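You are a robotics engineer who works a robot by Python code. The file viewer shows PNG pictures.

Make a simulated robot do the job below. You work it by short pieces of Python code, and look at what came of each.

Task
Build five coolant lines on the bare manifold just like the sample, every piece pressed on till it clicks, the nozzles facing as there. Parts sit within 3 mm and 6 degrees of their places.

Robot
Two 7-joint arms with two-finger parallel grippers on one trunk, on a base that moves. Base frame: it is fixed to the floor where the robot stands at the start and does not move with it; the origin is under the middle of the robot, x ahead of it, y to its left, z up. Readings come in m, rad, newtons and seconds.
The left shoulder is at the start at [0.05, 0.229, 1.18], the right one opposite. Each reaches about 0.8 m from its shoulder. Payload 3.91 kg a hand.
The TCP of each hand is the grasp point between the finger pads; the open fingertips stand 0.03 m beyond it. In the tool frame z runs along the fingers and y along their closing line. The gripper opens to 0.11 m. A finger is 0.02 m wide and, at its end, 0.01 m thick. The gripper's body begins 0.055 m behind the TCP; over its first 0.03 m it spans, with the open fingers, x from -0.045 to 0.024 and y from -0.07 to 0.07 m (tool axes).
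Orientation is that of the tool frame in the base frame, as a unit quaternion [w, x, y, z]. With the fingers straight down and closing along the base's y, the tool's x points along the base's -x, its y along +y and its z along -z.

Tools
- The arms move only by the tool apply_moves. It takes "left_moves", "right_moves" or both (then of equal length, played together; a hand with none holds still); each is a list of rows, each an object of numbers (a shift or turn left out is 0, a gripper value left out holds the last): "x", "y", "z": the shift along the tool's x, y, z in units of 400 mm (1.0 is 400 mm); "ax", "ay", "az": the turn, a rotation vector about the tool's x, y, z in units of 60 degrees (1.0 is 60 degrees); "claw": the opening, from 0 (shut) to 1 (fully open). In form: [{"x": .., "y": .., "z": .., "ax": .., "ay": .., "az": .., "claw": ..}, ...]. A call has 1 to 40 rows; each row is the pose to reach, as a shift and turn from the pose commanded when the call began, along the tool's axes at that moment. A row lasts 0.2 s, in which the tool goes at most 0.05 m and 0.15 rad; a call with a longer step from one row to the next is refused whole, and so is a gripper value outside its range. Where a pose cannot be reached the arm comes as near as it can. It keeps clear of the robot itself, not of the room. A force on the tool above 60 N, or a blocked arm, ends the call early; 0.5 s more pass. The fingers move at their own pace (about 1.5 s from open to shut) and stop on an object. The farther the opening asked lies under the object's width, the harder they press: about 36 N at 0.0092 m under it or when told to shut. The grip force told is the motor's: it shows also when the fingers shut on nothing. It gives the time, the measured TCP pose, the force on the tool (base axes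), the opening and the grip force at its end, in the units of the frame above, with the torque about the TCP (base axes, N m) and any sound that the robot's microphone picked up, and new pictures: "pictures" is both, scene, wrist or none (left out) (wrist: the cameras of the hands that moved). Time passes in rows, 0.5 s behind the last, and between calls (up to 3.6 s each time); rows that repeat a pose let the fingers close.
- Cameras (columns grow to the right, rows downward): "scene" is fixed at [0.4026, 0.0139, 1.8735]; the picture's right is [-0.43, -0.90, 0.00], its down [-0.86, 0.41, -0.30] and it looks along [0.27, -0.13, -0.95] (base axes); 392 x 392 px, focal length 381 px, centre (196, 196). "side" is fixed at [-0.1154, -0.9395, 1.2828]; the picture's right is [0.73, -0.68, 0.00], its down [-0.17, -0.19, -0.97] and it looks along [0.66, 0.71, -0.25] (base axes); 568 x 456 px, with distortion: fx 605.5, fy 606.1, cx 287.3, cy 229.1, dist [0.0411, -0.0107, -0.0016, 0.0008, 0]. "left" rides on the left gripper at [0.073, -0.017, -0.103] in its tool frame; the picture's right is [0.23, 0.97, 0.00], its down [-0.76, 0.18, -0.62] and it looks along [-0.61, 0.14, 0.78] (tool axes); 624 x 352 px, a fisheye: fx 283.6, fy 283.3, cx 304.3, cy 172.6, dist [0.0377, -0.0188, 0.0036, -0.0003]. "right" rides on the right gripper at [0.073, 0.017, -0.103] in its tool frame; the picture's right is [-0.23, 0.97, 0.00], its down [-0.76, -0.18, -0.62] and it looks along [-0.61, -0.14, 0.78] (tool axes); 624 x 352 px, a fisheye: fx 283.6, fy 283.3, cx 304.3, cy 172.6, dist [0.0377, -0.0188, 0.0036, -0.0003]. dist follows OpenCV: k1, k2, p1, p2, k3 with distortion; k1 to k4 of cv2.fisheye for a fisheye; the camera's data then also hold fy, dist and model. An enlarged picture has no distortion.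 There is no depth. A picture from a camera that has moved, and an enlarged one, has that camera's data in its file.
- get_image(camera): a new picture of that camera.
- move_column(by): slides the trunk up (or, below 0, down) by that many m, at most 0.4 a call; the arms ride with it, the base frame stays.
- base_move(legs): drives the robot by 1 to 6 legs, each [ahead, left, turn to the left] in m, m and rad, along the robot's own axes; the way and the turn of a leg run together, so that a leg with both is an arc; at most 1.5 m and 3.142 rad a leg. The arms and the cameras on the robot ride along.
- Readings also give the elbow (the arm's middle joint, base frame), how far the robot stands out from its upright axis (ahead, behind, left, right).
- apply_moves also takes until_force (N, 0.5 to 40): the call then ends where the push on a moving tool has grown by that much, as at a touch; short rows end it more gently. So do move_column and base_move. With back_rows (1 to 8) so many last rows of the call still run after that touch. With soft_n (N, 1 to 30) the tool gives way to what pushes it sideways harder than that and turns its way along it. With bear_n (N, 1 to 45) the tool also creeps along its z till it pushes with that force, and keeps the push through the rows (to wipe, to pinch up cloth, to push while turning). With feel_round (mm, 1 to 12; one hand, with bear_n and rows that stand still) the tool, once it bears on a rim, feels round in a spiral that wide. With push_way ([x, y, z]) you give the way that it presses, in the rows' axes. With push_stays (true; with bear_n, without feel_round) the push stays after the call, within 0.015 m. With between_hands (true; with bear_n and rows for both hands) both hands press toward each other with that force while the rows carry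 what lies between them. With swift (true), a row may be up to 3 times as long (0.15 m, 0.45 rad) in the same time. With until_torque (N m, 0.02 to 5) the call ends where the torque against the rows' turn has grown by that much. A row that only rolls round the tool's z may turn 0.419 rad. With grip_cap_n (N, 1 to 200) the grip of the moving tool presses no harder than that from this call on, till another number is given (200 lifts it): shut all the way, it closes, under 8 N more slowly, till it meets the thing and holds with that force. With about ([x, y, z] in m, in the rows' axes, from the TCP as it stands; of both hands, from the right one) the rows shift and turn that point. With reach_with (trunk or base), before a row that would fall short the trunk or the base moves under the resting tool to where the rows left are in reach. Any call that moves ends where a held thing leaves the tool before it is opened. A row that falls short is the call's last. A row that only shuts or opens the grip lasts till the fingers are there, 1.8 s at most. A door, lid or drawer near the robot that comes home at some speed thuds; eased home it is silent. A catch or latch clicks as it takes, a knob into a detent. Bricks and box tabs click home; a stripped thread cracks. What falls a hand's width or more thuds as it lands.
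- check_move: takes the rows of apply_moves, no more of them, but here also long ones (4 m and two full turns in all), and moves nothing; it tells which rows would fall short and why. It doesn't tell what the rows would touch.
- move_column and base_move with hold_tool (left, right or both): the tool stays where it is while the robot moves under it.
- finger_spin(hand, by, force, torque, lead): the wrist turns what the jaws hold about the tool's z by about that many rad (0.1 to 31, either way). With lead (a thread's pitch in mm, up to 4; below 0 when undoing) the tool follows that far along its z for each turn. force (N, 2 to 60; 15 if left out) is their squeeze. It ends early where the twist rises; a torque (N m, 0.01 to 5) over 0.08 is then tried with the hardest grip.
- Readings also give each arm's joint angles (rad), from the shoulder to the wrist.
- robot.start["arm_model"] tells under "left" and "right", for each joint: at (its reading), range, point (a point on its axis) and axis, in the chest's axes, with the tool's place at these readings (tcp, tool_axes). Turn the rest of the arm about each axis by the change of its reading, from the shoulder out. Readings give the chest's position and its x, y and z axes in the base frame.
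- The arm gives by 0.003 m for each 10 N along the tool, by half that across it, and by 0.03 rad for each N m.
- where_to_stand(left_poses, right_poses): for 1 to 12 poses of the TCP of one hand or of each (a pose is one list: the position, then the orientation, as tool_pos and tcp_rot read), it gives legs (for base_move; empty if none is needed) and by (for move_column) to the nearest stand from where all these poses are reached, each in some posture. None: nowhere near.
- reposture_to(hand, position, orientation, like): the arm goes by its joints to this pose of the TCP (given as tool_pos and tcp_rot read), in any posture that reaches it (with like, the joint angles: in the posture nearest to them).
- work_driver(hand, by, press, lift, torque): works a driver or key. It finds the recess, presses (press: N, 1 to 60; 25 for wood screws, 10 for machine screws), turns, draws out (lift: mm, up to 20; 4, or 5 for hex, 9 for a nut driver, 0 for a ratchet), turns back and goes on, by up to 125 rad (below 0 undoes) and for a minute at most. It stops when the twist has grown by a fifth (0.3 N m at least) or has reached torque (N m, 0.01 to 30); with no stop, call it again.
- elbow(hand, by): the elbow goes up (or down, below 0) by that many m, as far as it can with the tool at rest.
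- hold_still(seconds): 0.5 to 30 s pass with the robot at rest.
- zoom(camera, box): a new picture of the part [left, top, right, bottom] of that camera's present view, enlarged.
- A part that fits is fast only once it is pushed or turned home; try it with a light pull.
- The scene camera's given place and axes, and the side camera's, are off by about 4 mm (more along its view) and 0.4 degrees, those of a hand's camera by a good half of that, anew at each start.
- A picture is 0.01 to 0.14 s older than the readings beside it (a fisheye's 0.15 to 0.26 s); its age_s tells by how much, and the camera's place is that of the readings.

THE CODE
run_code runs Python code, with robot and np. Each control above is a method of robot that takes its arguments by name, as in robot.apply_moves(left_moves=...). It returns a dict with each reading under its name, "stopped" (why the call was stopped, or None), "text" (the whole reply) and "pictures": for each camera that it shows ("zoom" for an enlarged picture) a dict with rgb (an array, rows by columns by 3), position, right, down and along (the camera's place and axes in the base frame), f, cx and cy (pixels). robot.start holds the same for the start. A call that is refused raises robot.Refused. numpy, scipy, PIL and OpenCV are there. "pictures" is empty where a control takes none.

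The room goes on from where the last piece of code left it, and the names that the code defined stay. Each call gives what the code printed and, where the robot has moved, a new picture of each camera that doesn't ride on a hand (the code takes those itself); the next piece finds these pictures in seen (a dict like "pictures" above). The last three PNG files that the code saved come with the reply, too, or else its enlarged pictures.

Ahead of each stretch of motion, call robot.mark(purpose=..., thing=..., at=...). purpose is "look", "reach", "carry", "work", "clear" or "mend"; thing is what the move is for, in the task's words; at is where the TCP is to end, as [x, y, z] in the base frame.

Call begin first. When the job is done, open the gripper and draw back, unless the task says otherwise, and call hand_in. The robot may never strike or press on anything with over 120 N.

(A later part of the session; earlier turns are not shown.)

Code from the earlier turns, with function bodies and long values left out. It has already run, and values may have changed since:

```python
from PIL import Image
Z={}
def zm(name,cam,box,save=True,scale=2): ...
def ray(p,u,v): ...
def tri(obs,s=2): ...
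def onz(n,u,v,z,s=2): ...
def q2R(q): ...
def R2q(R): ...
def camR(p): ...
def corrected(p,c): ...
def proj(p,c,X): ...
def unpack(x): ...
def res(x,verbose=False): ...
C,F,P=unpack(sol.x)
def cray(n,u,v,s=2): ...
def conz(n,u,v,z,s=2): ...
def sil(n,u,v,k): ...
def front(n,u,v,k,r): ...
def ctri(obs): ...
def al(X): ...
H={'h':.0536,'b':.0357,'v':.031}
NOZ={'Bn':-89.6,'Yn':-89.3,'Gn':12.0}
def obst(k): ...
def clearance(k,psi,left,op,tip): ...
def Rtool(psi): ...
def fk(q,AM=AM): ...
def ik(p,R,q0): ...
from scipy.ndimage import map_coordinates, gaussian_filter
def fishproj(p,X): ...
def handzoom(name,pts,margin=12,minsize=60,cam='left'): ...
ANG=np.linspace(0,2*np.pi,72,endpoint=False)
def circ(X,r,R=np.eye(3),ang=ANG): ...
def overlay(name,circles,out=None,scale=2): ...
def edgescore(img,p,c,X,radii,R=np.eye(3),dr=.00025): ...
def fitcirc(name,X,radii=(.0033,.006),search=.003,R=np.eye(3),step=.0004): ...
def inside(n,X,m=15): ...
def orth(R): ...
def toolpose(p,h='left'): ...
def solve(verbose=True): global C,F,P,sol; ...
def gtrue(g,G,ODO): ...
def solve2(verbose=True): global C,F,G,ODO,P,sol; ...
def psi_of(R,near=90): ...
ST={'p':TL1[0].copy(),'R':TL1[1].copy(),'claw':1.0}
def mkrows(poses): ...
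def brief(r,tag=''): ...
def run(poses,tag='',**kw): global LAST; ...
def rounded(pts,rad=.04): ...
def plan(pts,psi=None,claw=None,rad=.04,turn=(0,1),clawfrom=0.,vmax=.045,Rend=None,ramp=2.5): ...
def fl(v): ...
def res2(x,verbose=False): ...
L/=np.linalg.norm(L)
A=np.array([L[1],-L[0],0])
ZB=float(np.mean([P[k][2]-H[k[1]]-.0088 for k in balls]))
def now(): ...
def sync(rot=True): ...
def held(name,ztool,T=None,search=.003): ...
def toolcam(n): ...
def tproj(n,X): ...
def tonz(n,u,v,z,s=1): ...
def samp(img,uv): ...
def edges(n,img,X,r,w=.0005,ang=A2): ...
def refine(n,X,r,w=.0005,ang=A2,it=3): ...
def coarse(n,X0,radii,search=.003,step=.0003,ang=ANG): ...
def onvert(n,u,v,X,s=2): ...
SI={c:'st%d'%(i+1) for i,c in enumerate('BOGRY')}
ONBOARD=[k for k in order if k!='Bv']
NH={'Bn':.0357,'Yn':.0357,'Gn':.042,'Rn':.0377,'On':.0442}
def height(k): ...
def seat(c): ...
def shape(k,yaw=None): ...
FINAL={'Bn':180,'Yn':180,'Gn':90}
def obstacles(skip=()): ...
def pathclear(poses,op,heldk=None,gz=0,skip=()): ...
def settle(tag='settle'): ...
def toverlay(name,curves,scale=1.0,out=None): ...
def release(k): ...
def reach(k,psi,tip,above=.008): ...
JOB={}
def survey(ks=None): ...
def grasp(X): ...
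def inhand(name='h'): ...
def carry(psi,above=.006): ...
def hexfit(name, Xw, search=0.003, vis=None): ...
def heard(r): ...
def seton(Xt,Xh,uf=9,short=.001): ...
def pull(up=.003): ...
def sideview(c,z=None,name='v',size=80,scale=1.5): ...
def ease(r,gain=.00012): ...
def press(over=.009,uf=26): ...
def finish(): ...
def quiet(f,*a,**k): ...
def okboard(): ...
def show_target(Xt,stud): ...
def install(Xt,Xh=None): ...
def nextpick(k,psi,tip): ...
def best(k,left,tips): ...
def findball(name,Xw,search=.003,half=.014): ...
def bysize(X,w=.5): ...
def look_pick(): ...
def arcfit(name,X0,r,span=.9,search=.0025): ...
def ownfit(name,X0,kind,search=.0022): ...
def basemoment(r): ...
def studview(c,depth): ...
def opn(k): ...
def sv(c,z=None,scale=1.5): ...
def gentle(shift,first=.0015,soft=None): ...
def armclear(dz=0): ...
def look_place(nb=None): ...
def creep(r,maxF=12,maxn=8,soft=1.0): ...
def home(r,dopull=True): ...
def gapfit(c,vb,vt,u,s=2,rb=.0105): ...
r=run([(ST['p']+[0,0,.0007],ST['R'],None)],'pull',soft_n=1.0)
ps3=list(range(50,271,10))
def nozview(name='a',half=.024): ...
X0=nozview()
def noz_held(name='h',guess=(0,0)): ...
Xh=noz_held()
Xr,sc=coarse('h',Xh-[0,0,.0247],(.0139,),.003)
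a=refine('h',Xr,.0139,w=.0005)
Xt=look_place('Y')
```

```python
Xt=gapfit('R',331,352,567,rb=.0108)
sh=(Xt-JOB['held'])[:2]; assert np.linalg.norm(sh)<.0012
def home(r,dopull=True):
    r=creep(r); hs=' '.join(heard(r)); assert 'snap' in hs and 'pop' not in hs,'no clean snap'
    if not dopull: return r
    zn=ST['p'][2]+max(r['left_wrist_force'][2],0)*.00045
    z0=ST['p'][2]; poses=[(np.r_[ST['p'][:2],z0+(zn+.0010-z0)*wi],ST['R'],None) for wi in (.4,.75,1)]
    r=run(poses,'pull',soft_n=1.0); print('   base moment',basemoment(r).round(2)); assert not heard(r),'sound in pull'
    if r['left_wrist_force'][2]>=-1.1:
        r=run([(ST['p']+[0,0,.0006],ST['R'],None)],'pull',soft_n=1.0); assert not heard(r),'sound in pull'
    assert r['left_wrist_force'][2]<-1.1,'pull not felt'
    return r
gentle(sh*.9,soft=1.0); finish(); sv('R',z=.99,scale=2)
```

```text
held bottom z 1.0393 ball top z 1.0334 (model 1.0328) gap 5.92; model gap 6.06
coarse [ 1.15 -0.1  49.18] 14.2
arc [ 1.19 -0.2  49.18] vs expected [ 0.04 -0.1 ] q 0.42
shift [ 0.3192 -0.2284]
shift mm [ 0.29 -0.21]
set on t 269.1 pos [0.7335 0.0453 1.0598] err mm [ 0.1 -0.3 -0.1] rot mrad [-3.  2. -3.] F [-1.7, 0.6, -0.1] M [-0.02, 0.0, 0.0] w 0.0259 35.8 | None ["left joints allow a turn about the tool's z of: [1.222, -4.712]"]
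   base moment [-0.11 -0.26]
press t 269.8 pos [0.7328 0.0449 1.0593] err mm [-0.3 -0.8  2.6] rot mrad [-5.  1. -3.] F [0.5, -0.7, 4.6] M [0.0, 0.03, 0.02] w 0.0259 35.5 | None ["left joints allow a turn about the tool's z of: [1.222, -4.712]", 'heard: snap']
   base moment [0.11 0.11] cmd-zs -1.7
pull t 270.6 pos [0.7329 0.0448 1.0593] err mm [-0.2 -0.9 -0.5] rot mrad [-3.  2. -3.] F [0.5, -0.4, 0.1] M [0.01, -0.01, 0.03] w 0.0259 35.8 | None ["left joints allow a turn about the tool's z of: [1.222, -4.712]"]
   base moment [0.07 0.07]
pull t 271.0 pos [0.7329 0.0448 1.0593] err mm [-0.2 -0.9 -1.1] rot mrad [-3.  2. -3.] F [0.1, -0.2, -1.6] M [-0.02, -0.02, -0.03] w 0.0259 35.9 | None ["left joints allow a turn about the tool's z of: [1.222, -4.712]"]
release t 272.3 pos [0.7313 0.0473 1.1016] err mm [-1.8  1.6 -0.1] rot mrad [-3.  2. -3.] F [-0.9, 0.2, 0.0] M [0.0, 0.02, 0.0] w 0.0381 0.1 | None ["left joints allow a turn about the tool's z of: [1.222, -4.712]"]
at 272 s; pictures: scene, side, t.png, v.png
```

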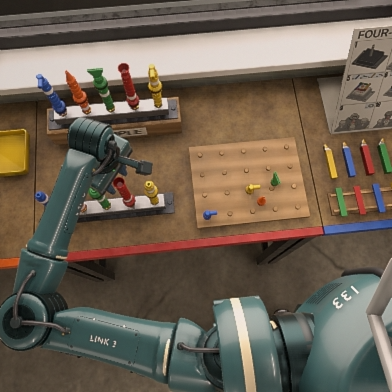

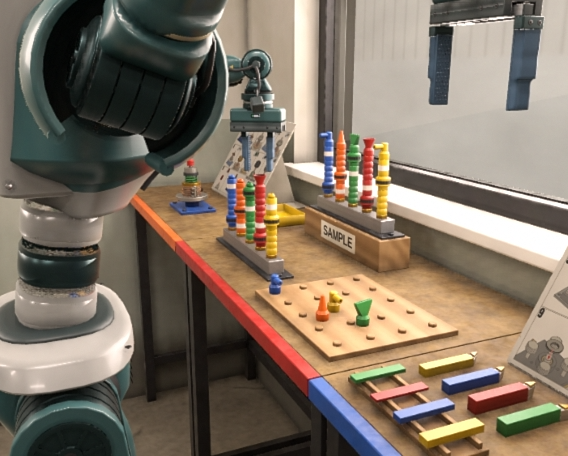

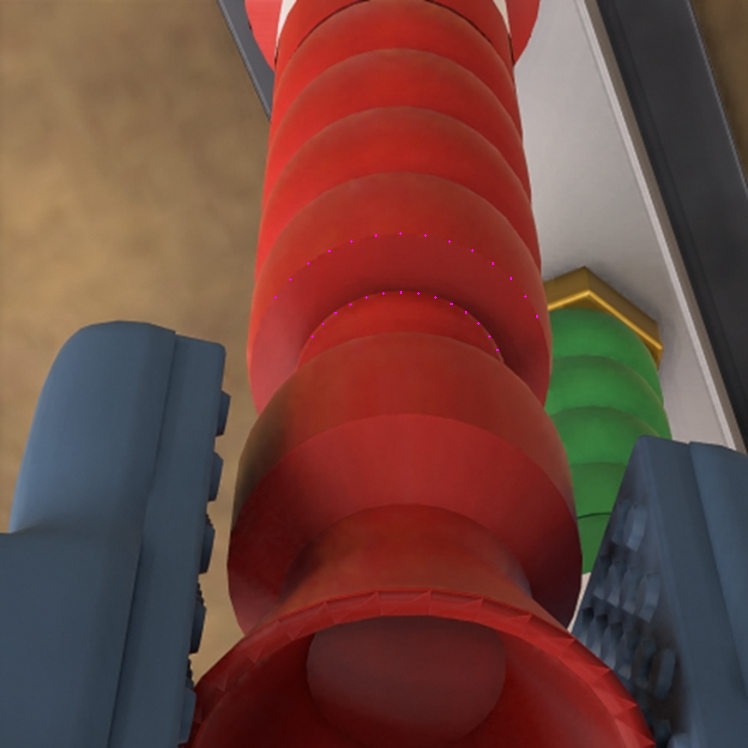

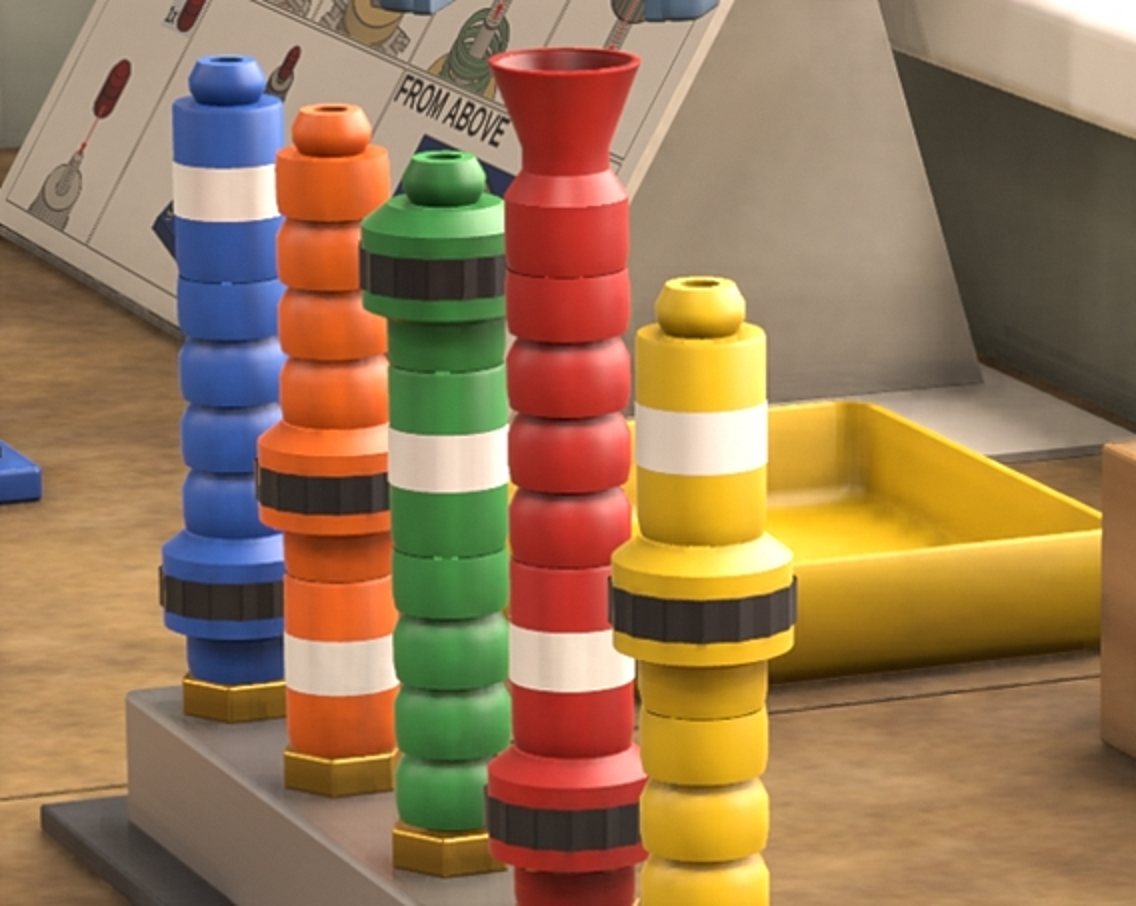

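```python
bad=okboard(); assert 'On' not in bad
def noz_pick(search=.0025):
    X0=nozview(); print('expected',(X0*1000).round(2))
    ang=np.linspace(-.9,.9,30)-.15; img=gaussian_filter(Z['a']['rgb'].astype(float),(1,1,0)); g=np.arange(-search,search+1e-9,.0001); D=np.array([(i,j,0) for i in g for j in g]); e=np.stack([np.cos(ang),np.sin(ang),0*ang],1); s=0
    for r,dz in ((.0113,0),(.0108,.013)):
        B=X0+[0,0,dz]+D[:,None,:]; f=lambda d:samp(img,tproj('a',B+e[None]*(r+d))); a,b,c,d=f(-.0006),f(-.0002),f(.0002),f(.0006)
        s=s+np.clip(np.linalg.norm(c-b,axis=2)-.5*(np.linalg.norm(b-a,axis=2)+np.linalg.norm(d-c,axis=2)),-4,8).mean(1)
    X=arcfit('a',X0+D[s.argmax()],.0113,span=.9,search=.00001); h=height(JOB['k'])
    toverlay('a',[circ(X,.0113,ang=ANG[::3]),circ(X+[0,0,.013],.0108,ang=np.linspace(-1.2,1,12)),circ(X+[0,0,.013-h],.003,ang=ANG[::6])],scale=1.4); return X
reach('On',171,.0035); X=noz_pick(); armclear(-.048)
```

```text
changed or hidden: {}
reach On 21 rows; clearance (0.0097, 'Rn', 'row', 0, 'item', 1) every row is in reach
hover t 276.8 pos [ 0.5917 -0.279   0.9527] err mm [0.9 0.  1.1] rot mrad [-2.  0. -3.] F [-0.7, 0.1, 1.5] M [0.0, 0.03, -0.02] w 0.0311 0.2 | None ["left joints allow a turn about the tool's z of: [4.189, -2.094]"]
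settle read-cmd [1.  0.2 1.5] cam-cmd [ 0.7 -0.7  0.9] rot [-3.7  2.2 -2.2] F [-0.3, 0.9, -0.4] q [1.004, 0.447, -1.333, 1.813, -2.07, 1.658, 1.124] elbow [0.5915, 0.0171, 1.1247]
expected [-0.67  0.04 70.11]
arc [-1.45 -0.61 70.11] vs expected [ 0.12 -0.04] q 0.89
arm clearance [0.229, 0.176, 0.13, 0.083, 0.072] elbow [0.58  0.02  1.108]
at 277 s; pictures: scene, side, a.png
```

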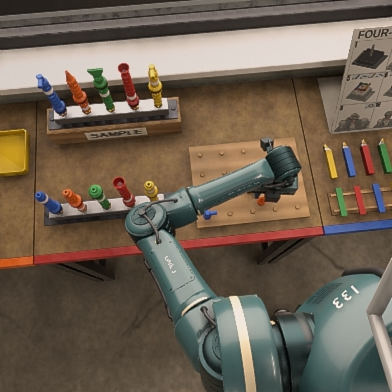

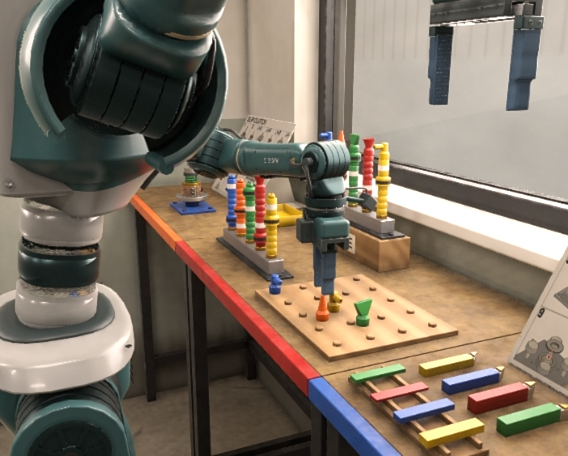

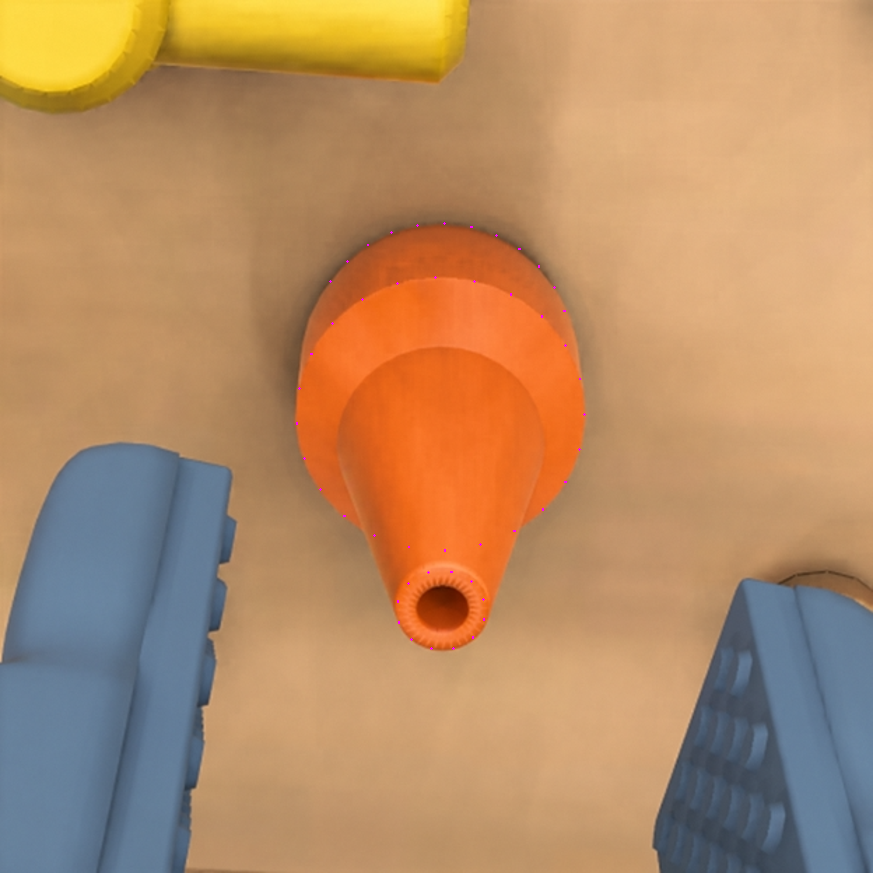

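```python
grasp(X); carry(122,above=.008); Xh=noz_held(); Xt=look_place(); print(Xt*1000,JOB['held']*1000); sv('O',z=1.02,scale=2)
```

```text
descent clearance (0.0041, 'On', 'row', 4, 'item', 1)
grasp t 279.6 pos [ 0.5896 -0.2783  0.9029] err mm [-1.2  0.7  0. ] rot mrad [0. 2. 3.] F [-0.1, 0.2, 0.2] M [-0.02, -0.02, -0.01] w 0.0212 35.8 | None ["left joints allow a turn about the tool's z of: [4.189, -2.443]"]
gz 0.0335 cam-cmd [-2.7 -0.3  0. ]
carry On 18 rows; clearance (0.0119, 'Yn', 'row', 1, 'item', 1) every row is in reach
carry t 283.6 pos [0.7752 0.1666 1.0721] err mm [-0.7  1.  -2.3] rot mrad [1. 2. 2.] F [0.8, -0.2, -0.4] M [-0.01, -0.02, 0.0] w 0.0211 36.7 | None ["left joints allow a turn about the tool's z of: [1.92, -3.84]"]
settle read-cmd [-0.8  0.6 -2. ] cam-cmd [-1.1  1.8 -1.2] rot [1.4 5.5 4.1] F [-0.2, 0.0, -0.6] q [1.148, 1.391, -1.114, 1.428, -1.648, 1.604, -0.99] elbow [0.4892, 0.2554, 1.2571]
arc [ 1.16  0.06 20.51] vs expected [0.06 0.06] q 0.86
coarse [ 1.42 -0.9  49.19] 15.7
arc [ 1.4  -0.75 49.19] vs expected [-0.02  0.15] q 0.74
[ 1.3966 -0.7487 49.1905] [ 1.1633  0.0582 20.507 ]
at 284 s; pictures: scene, side, h.png, t.png, v.png
```

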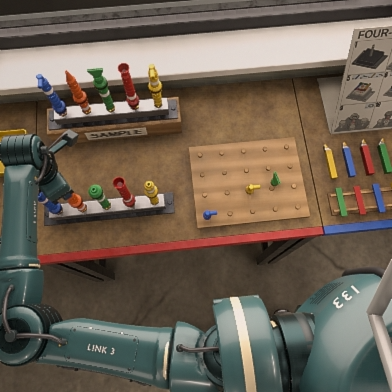

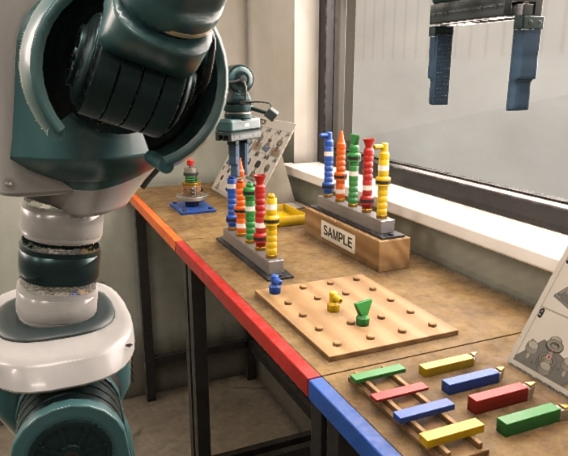

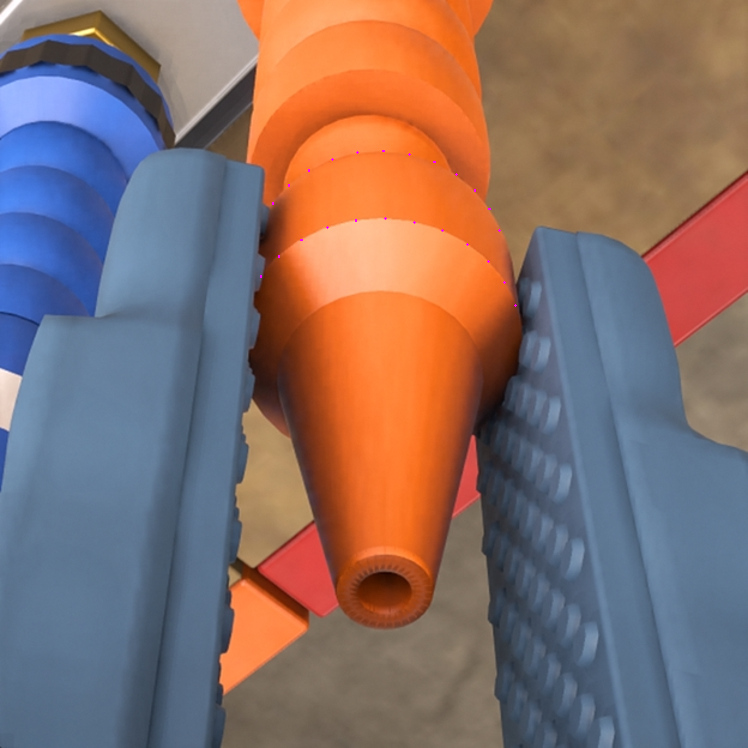

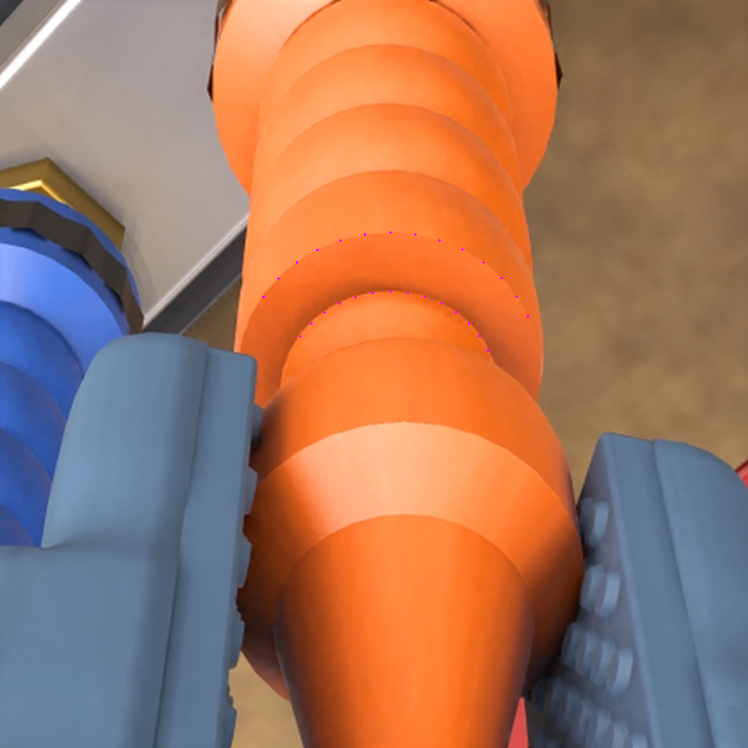

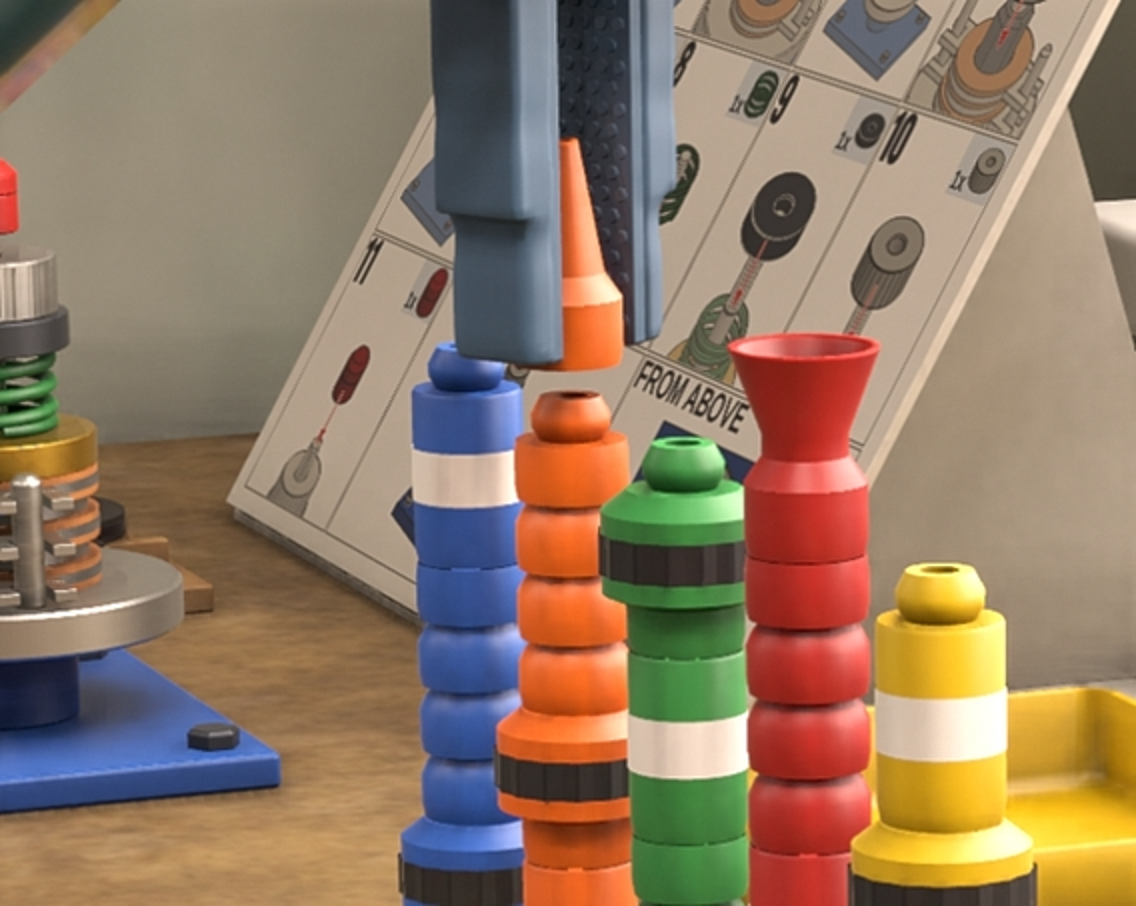

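```python
Xt=gapfit('O',371,396,570,rb=.0108)
sh=(Xt-JOB['held'])[:2]; assert np.linalg.norm(sh)<.0015
gentle(sh*.9,soft=1.0); finish(); sv('O',z=.99,scale=1.5)
bad=okboard(); assert 'Gn' not in bad
reach('Gn',166,.0035); X=noz_pick(); armclear(-.046)
```

```text
held bottom z 1.0401 ball top z 1.0333 (model 1.0328) gap 6.85; model gap 6.89
coarse [ 1.42 -0.9  49.15] 15.7
arc [ 1.41 -0.75 49.15] vs expected [-0.01  0.14] q 0.74
shift [ 0.2475 -0.8104]
shift mm [ 0.22 -0.73]
set on t 285.9 pos [0.7755 0.1669 1.0595] err mm [-0.5  0.5  0.5] rot mrad [0. 2. 0.] F [0.3, 0.6, 0.8] M [0.01, 0.0, 0.0] w 0.0211 36.4 | None ["left joints allow a turn about the tool's z of: [1.92, -3.84]"]
   base moment [-0.08  0.05]
press t 286.6 pos [0.7747 0.1666 1.0574] err mm [-1.3  0.2  1.6] rot mrad [ 1. -1.  3.] F [0.0, 0.3, 4.1] M [0.0, 0.01, 0.03] w 0.0211 35.8 | None ["left joints allow a turn about the tool's z of: [1.92, -3.84]", 'heard: snap']
   base moment [-0.05  0.01] cmd-zs -1.7
pull t 287.4 pos [0.7747 0.1666 1.0574] err mm [-1.3  0.2 -1.2] rot mrad [2. 1. 0.] F [0.8, -0.1, -1.9] M [-0.01, -0.05, 0.01] w 0.0211 35.9 | None ["left joints allow a turn about the tool's z of: [1.92, -3.84]"]
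   base moment [0.01 0.07]
release t 289.7 pos [0.773  0.1661 1.1099] err mm [-3.  -0.3  1.7] rot mrad [-1. -2.  0.] F [0.0, 0.6, 0.5] M [0.0, -0.01, 0.04] w 0.0333 0.1 | None ["left joints allow a turn about the tool's z of: [1.92, -3.84]"]
changed or hidden: {}
reach Gn 16 rows; clearance (0.0098, 'Gn', 'row', 15, 'item', 1) every row is in reach
hover t 293.5 pos [ 0.6249 -0.3422  0.9487] err mm [ 0.2 -2.7 -0.7] rot mrad [-4. -5. -1.] F [0.0, 0.1, 0.2] M [0.0, 0.02, 0.01] w 0.0307 0.0 | None ["left joints allow a turn about the tool's z of: [4.014, -2.443]"]
settle read-cmd [ 0.3 -2.7 -0.5] cam-cmd [ 0.2 -2.7 -1.6] rot [-3.8 -2.7  1.5] F [0.4, 1.4, 0.8] q [1.082, 0.255, -1.363, 1.508, -2.051, 1.606, 0.949] elbow [0.5961, -0.0418, 1.1357]
expected [-1.4  -1.63 66.22]
arc [-2.07 -0.8  66.22] vs expected [-0.07 -0.17] q 0.83
arm clearance [0.274, 0.208, 0.162, 0.102, 0.078] elbow [ 0.586 -0.044  1.119]
at 294 s; pictures: scene, side, t.png, v.png, a.png
```

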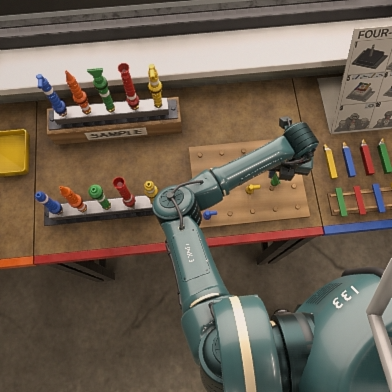

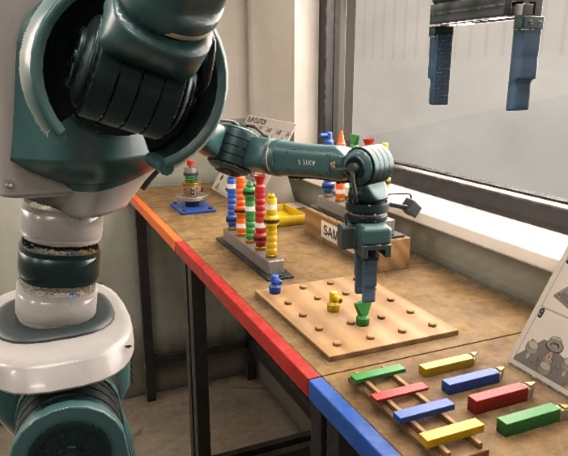

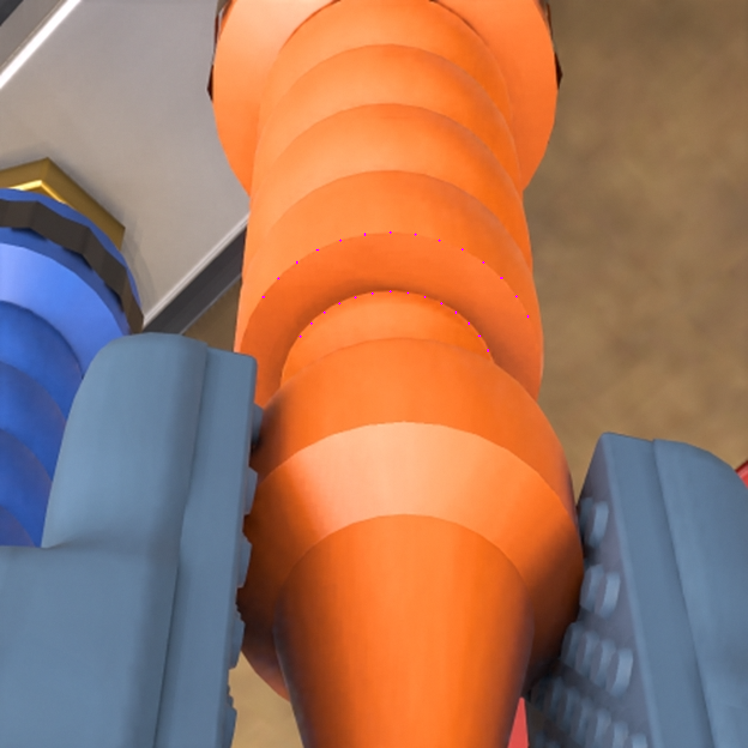

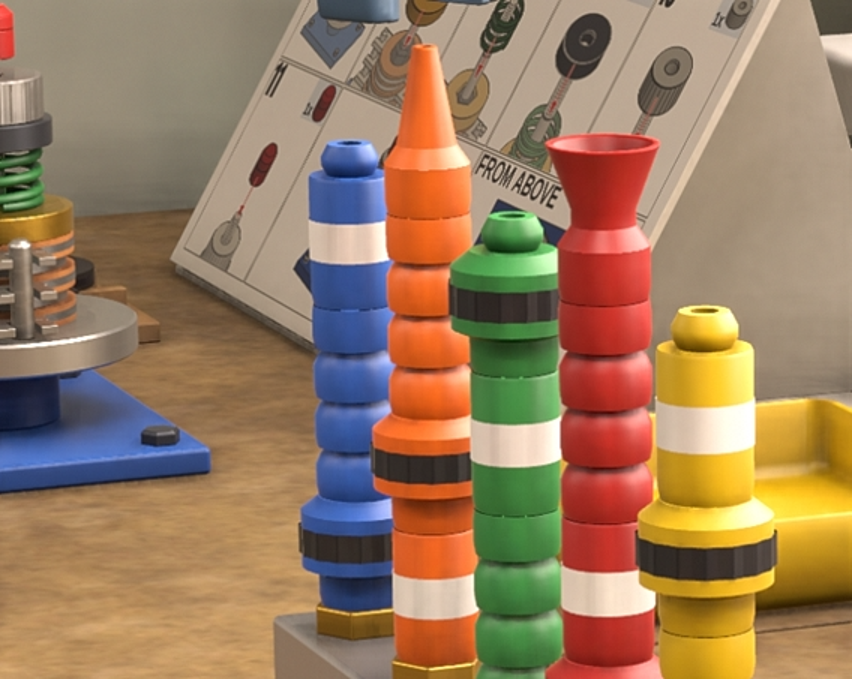

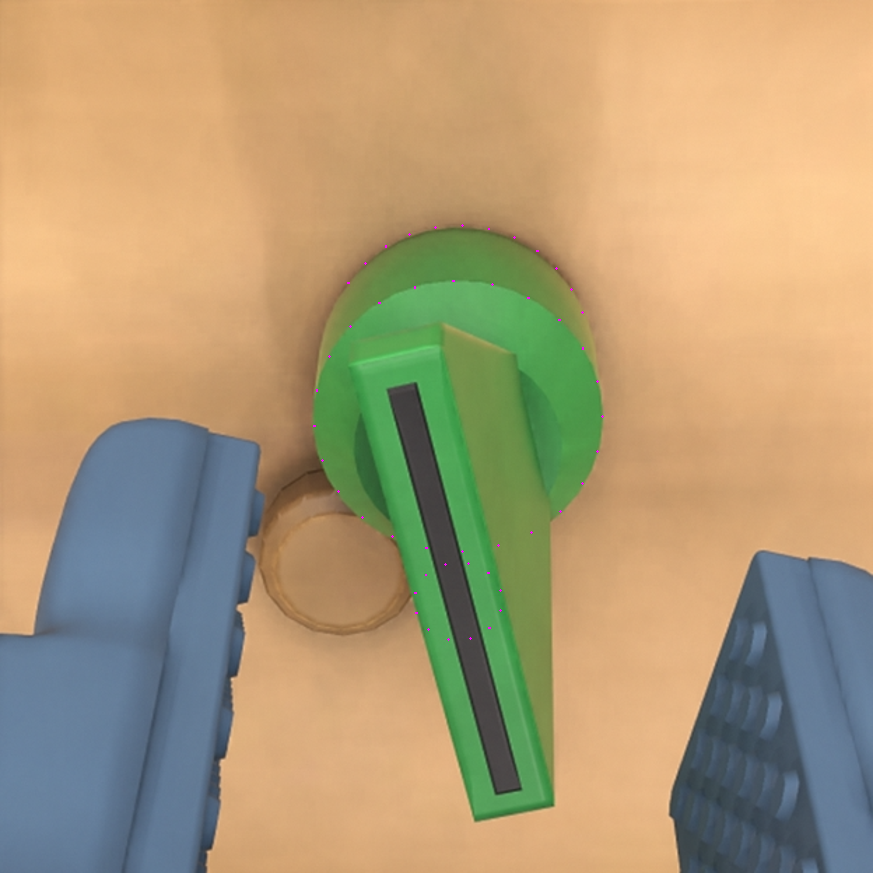

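```python
Image.fromarray(robot.get_image(camera='side')['pictures']['side']['rgb']).resize((1136,912),Image.BICUBIC).save('s.png')
Image.fromarray(robot.get_image(camera='left')['pictures']['left']['rgb']).resize((1248,704),Image.BICUBIC).save('l.png')
```

```text
at 294 s; pictures: s.png, l.png
```

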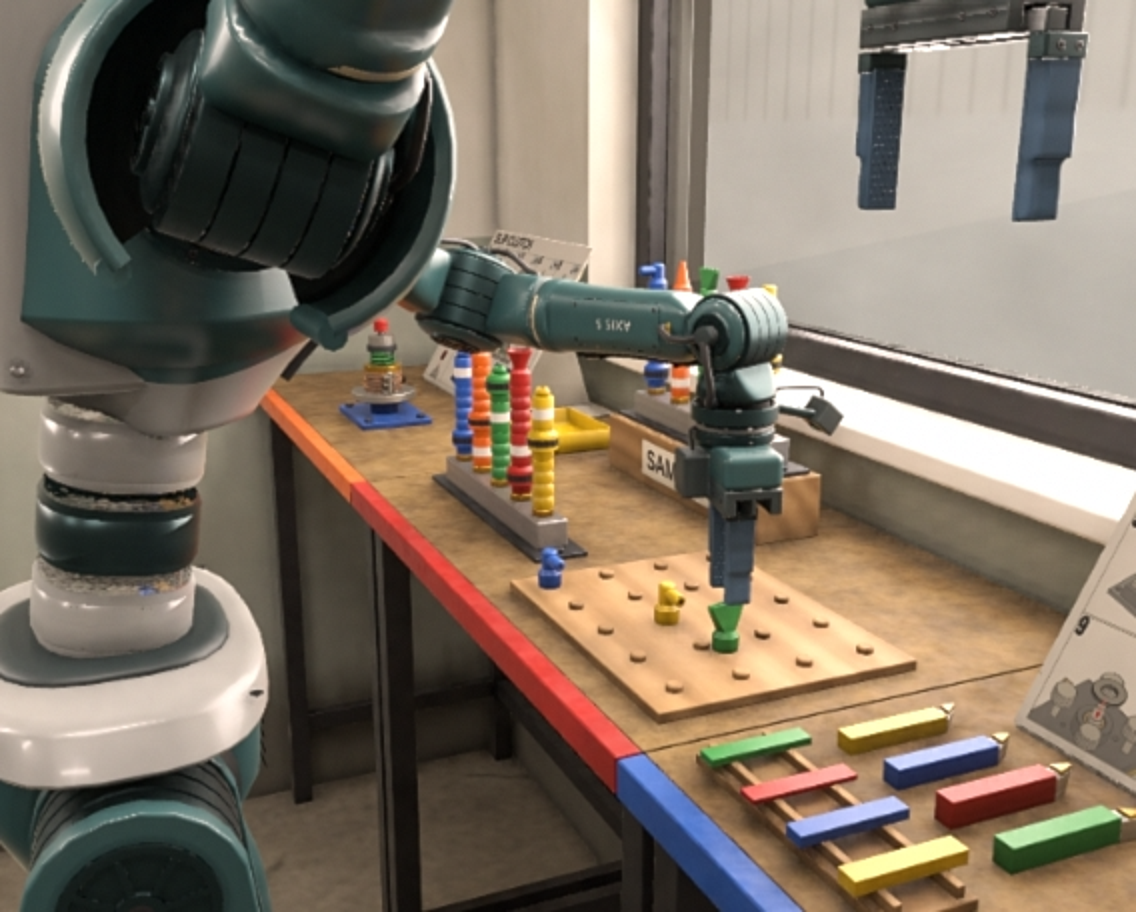

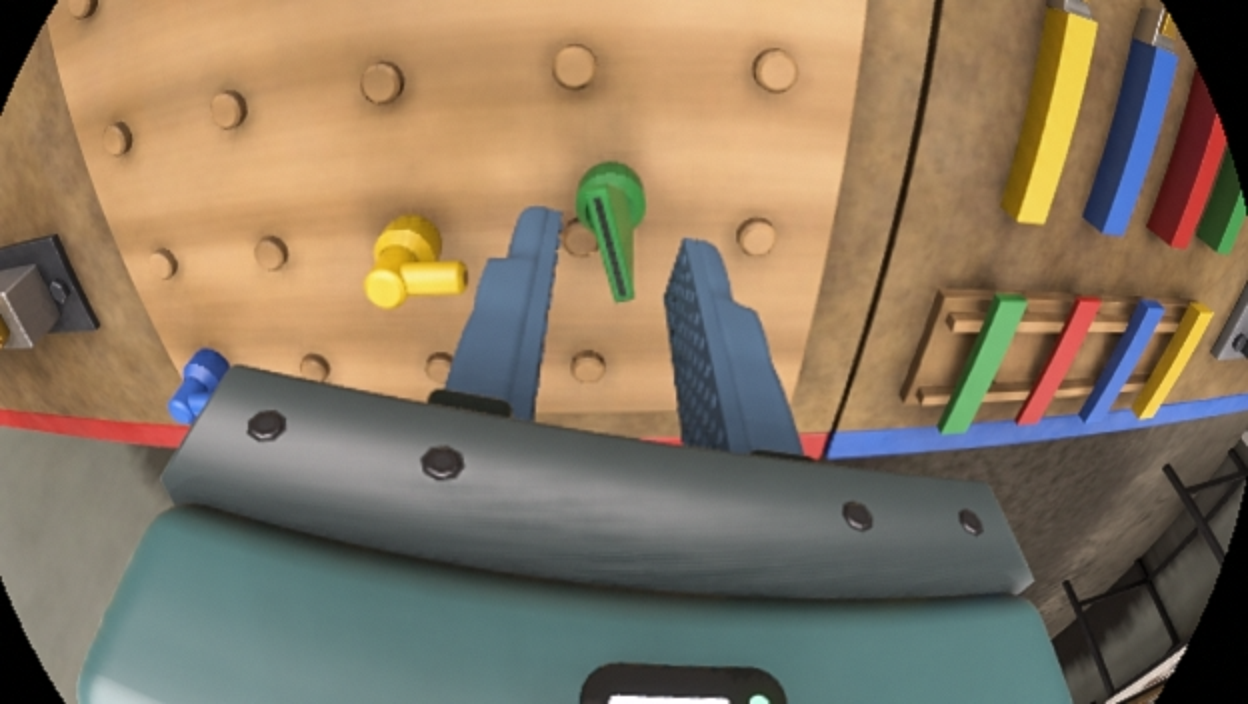

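```python
r=grasp(X)
print(r['text'][:600])
settle()
Xh=noz_held()
print(Xh*1000)
Image.fromarray(robot.get_image(camera='left')['pictures']['left']['rgb']).resize((1248,704),Image.BICUBIC).save('l.png')
```

```text
descent clearance (0.0041, 'Gn', 'row', 3, 'item', 1)
grasp t 295.6 pos [ 0.6224 -0.3393  0.9016] err mm [-2.3  0.2 -1.3] rot mrad [-4. -5. -1.] F [-0.6, -0.8, 0.3] M [-0.01, 0.0, 0.02] w 0.0217 36.1 | None ["left joints allow a turn about the tool's z of: [4.014, -2.443]"]
gz 0.0325 cam-cmd [-2.9  0.4 -2.5]
clock: 295.6
left_tool_pos: [0.6224, -0.3393, 0.9016]
left_tcp_rot: [0.001, 0.957, -0.289, 0.003]
left_wrist_force: [-0.6, -0.8, 0.3]
left_mean force: [-0.09, 0.21, 0.51]
left_moment: [-0.01, 0.0, 0.02]
left_grip_width: 0.0217
left_grip_force: 36.1
left_joint angles: [1.018, 0.246, -1.41, 1.44, -2.108, 1.511, 0.922]
left_elbow: [0.5853, -0.039, 1.1164]
right_tool_pos: [0.4751, -0.5997, 1.2724]
right_tcp_rot: [0.001, 0.17, 0.985, 0.0]
right_wrist_force: [0.3, -0.4, -0.8]
right_mean force: [-0.07, -0.29, 0.18]
right_moment: [0.01, 0.01, -0.01]
right_grip_width: 0.1098
right_grip_force: 0.2
right
settle read-cmd [-2.3  0.2 -0.3] cam-cmd [-2.9  0.4 -1.6] rot [-2.3 -3.6  0.9] F [0.3, 0.8, -0.2] q [1.018, 0.246, -1.41, 1.44, -2.108, 1.511, 0.922] elbow [0.5853, -0.039, 1.1164]
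arc [ 1.11  0.09 19.55] vs expected [-0.09 -0.21] q 0.84
[ 1.1111  0.0885 19.5464]
at 296 s; pictures: scene, side, h.png, l.png
```

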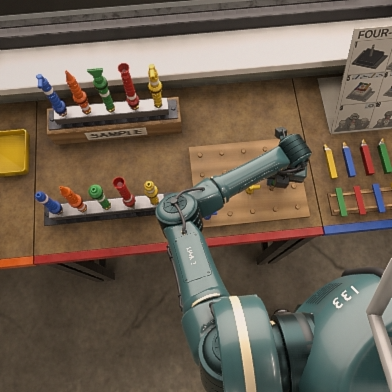

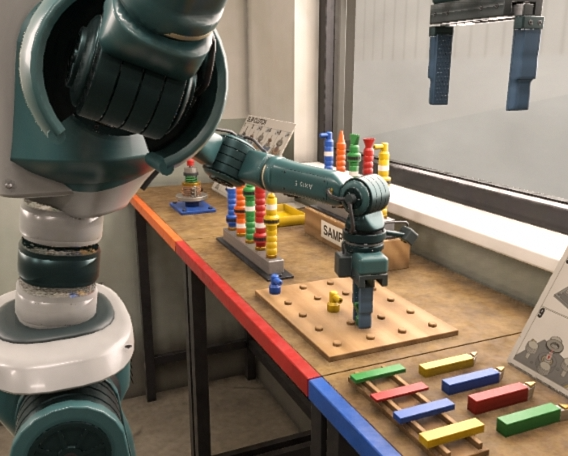

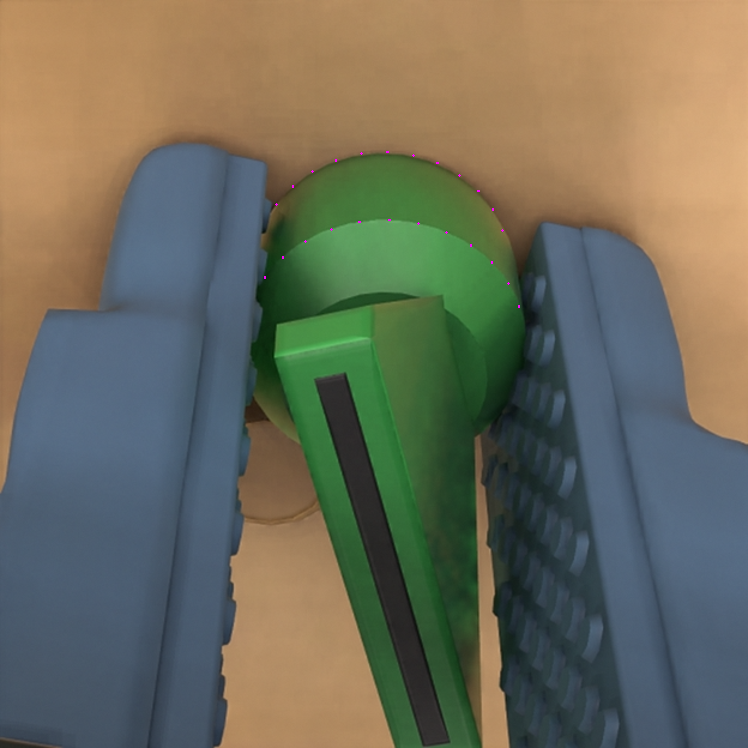

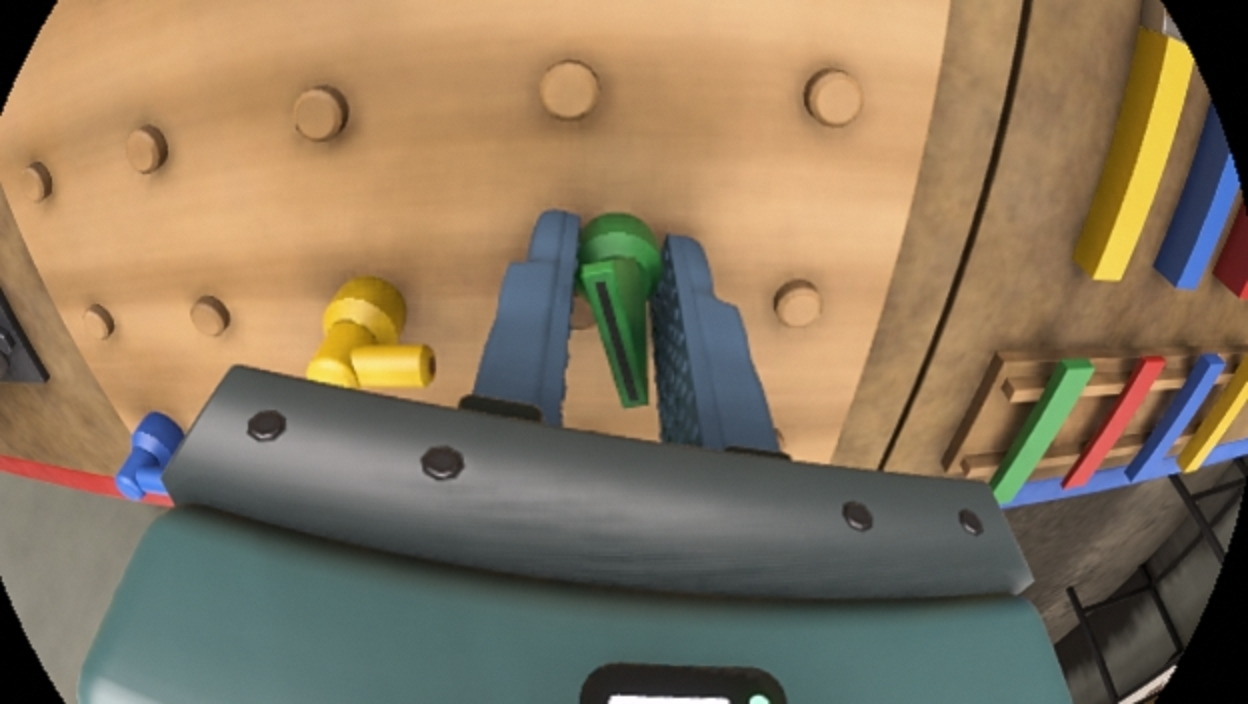

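```python
print(NH, NOZ, FINAL)
zt=JOB['gz']-NH['Gn']
e1=tonz('h',331,376,zt,1.2); e2=tonz('h',436,745,zt,1.2); print(e1*1000,e2*1000,(e1+e2)/2*1000)
d=ST['R']@(e1-e2); print('blade from a',np.degrees(np.arctan2(d@L,d@A)),'psi',ST['psi'], 'in tool',np.degrees(np.arctan2((e1-e2)[1],(e1-e2)[0])))
```

```text
{'Bn': 0.0357, 'Yn': 0.0357, 'Gn': 0.042, 'Rn': 0.0377, 'On': 0.0442} {'Bn': -89.6, 'Yn': -89.3, 'Gn': 12.0} {'Bn': 180, 'Yn': 180, 'Gn': 90}
[15.4225 -6.9696 -9.4536] [-13.7399   7.3231  -9.4536] [ 0.8413  0.1767 -9.4536]
blade from a 12.130300737305243 psi 165.99999999999994 in tool -26.10979489301089
at 296 s; pictures: none, as the robot has not moved
```

```python
carry(244,above=.008)
armclear()
Xh=noz_held(guess=JOB['held'][:2]); print(Xh*1000)
Xt=look_place(); print(Xt*1000)
sv('G',z=1.03,scale=2)
```

```text
carry Gn 18 rows; clearance (0.0191, 'Yn', 'row', 0, 'item', 3) every row is in reach
carry t 300.1 pos [0.7553 0.108  1.0773] err mm [0.7 2.7 3.9] rot mrad [-3. -3. -1.] F [-0.3, -0.1, 0.1] M [0.03, 0.02, -0.01] w 0.0217 36.0 | None ["left joints allow a turn about the tool's z of: [4.363, -1.571]"]
settle read-cmd [0.6 2.7 4. ] cam-cmd [-0.5 -1.   3.5] rot [-4.1 -3.1 -0. ] F [-0.9, -0.4, 0.2] q [1.203, 1.379, -1.171, 1.62, -1.639, 1.609, 1.342] elbow [0.4917, 0.2506, 1.2566]
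arm clearance [0.192, 0.138, 0.168, 0.146, 0.195] elbow [0.491 0.252 1.256]
arc [ 1.1   0.09 19.55] vs expected [ 0.09 -0.  ] q 0.82
[ 1.1033  0.0879 19.5464]
coarse [ 0.82  0.12 52.24] 8.8
arc [ 1.28 -0.85 56.24] vs expected [ 0.46 -0.97] q 0.28
[ 1.279  -0.8529 52.245 ]
at 301 s; pictures: scene, side, h.png, t.png, v.png
```

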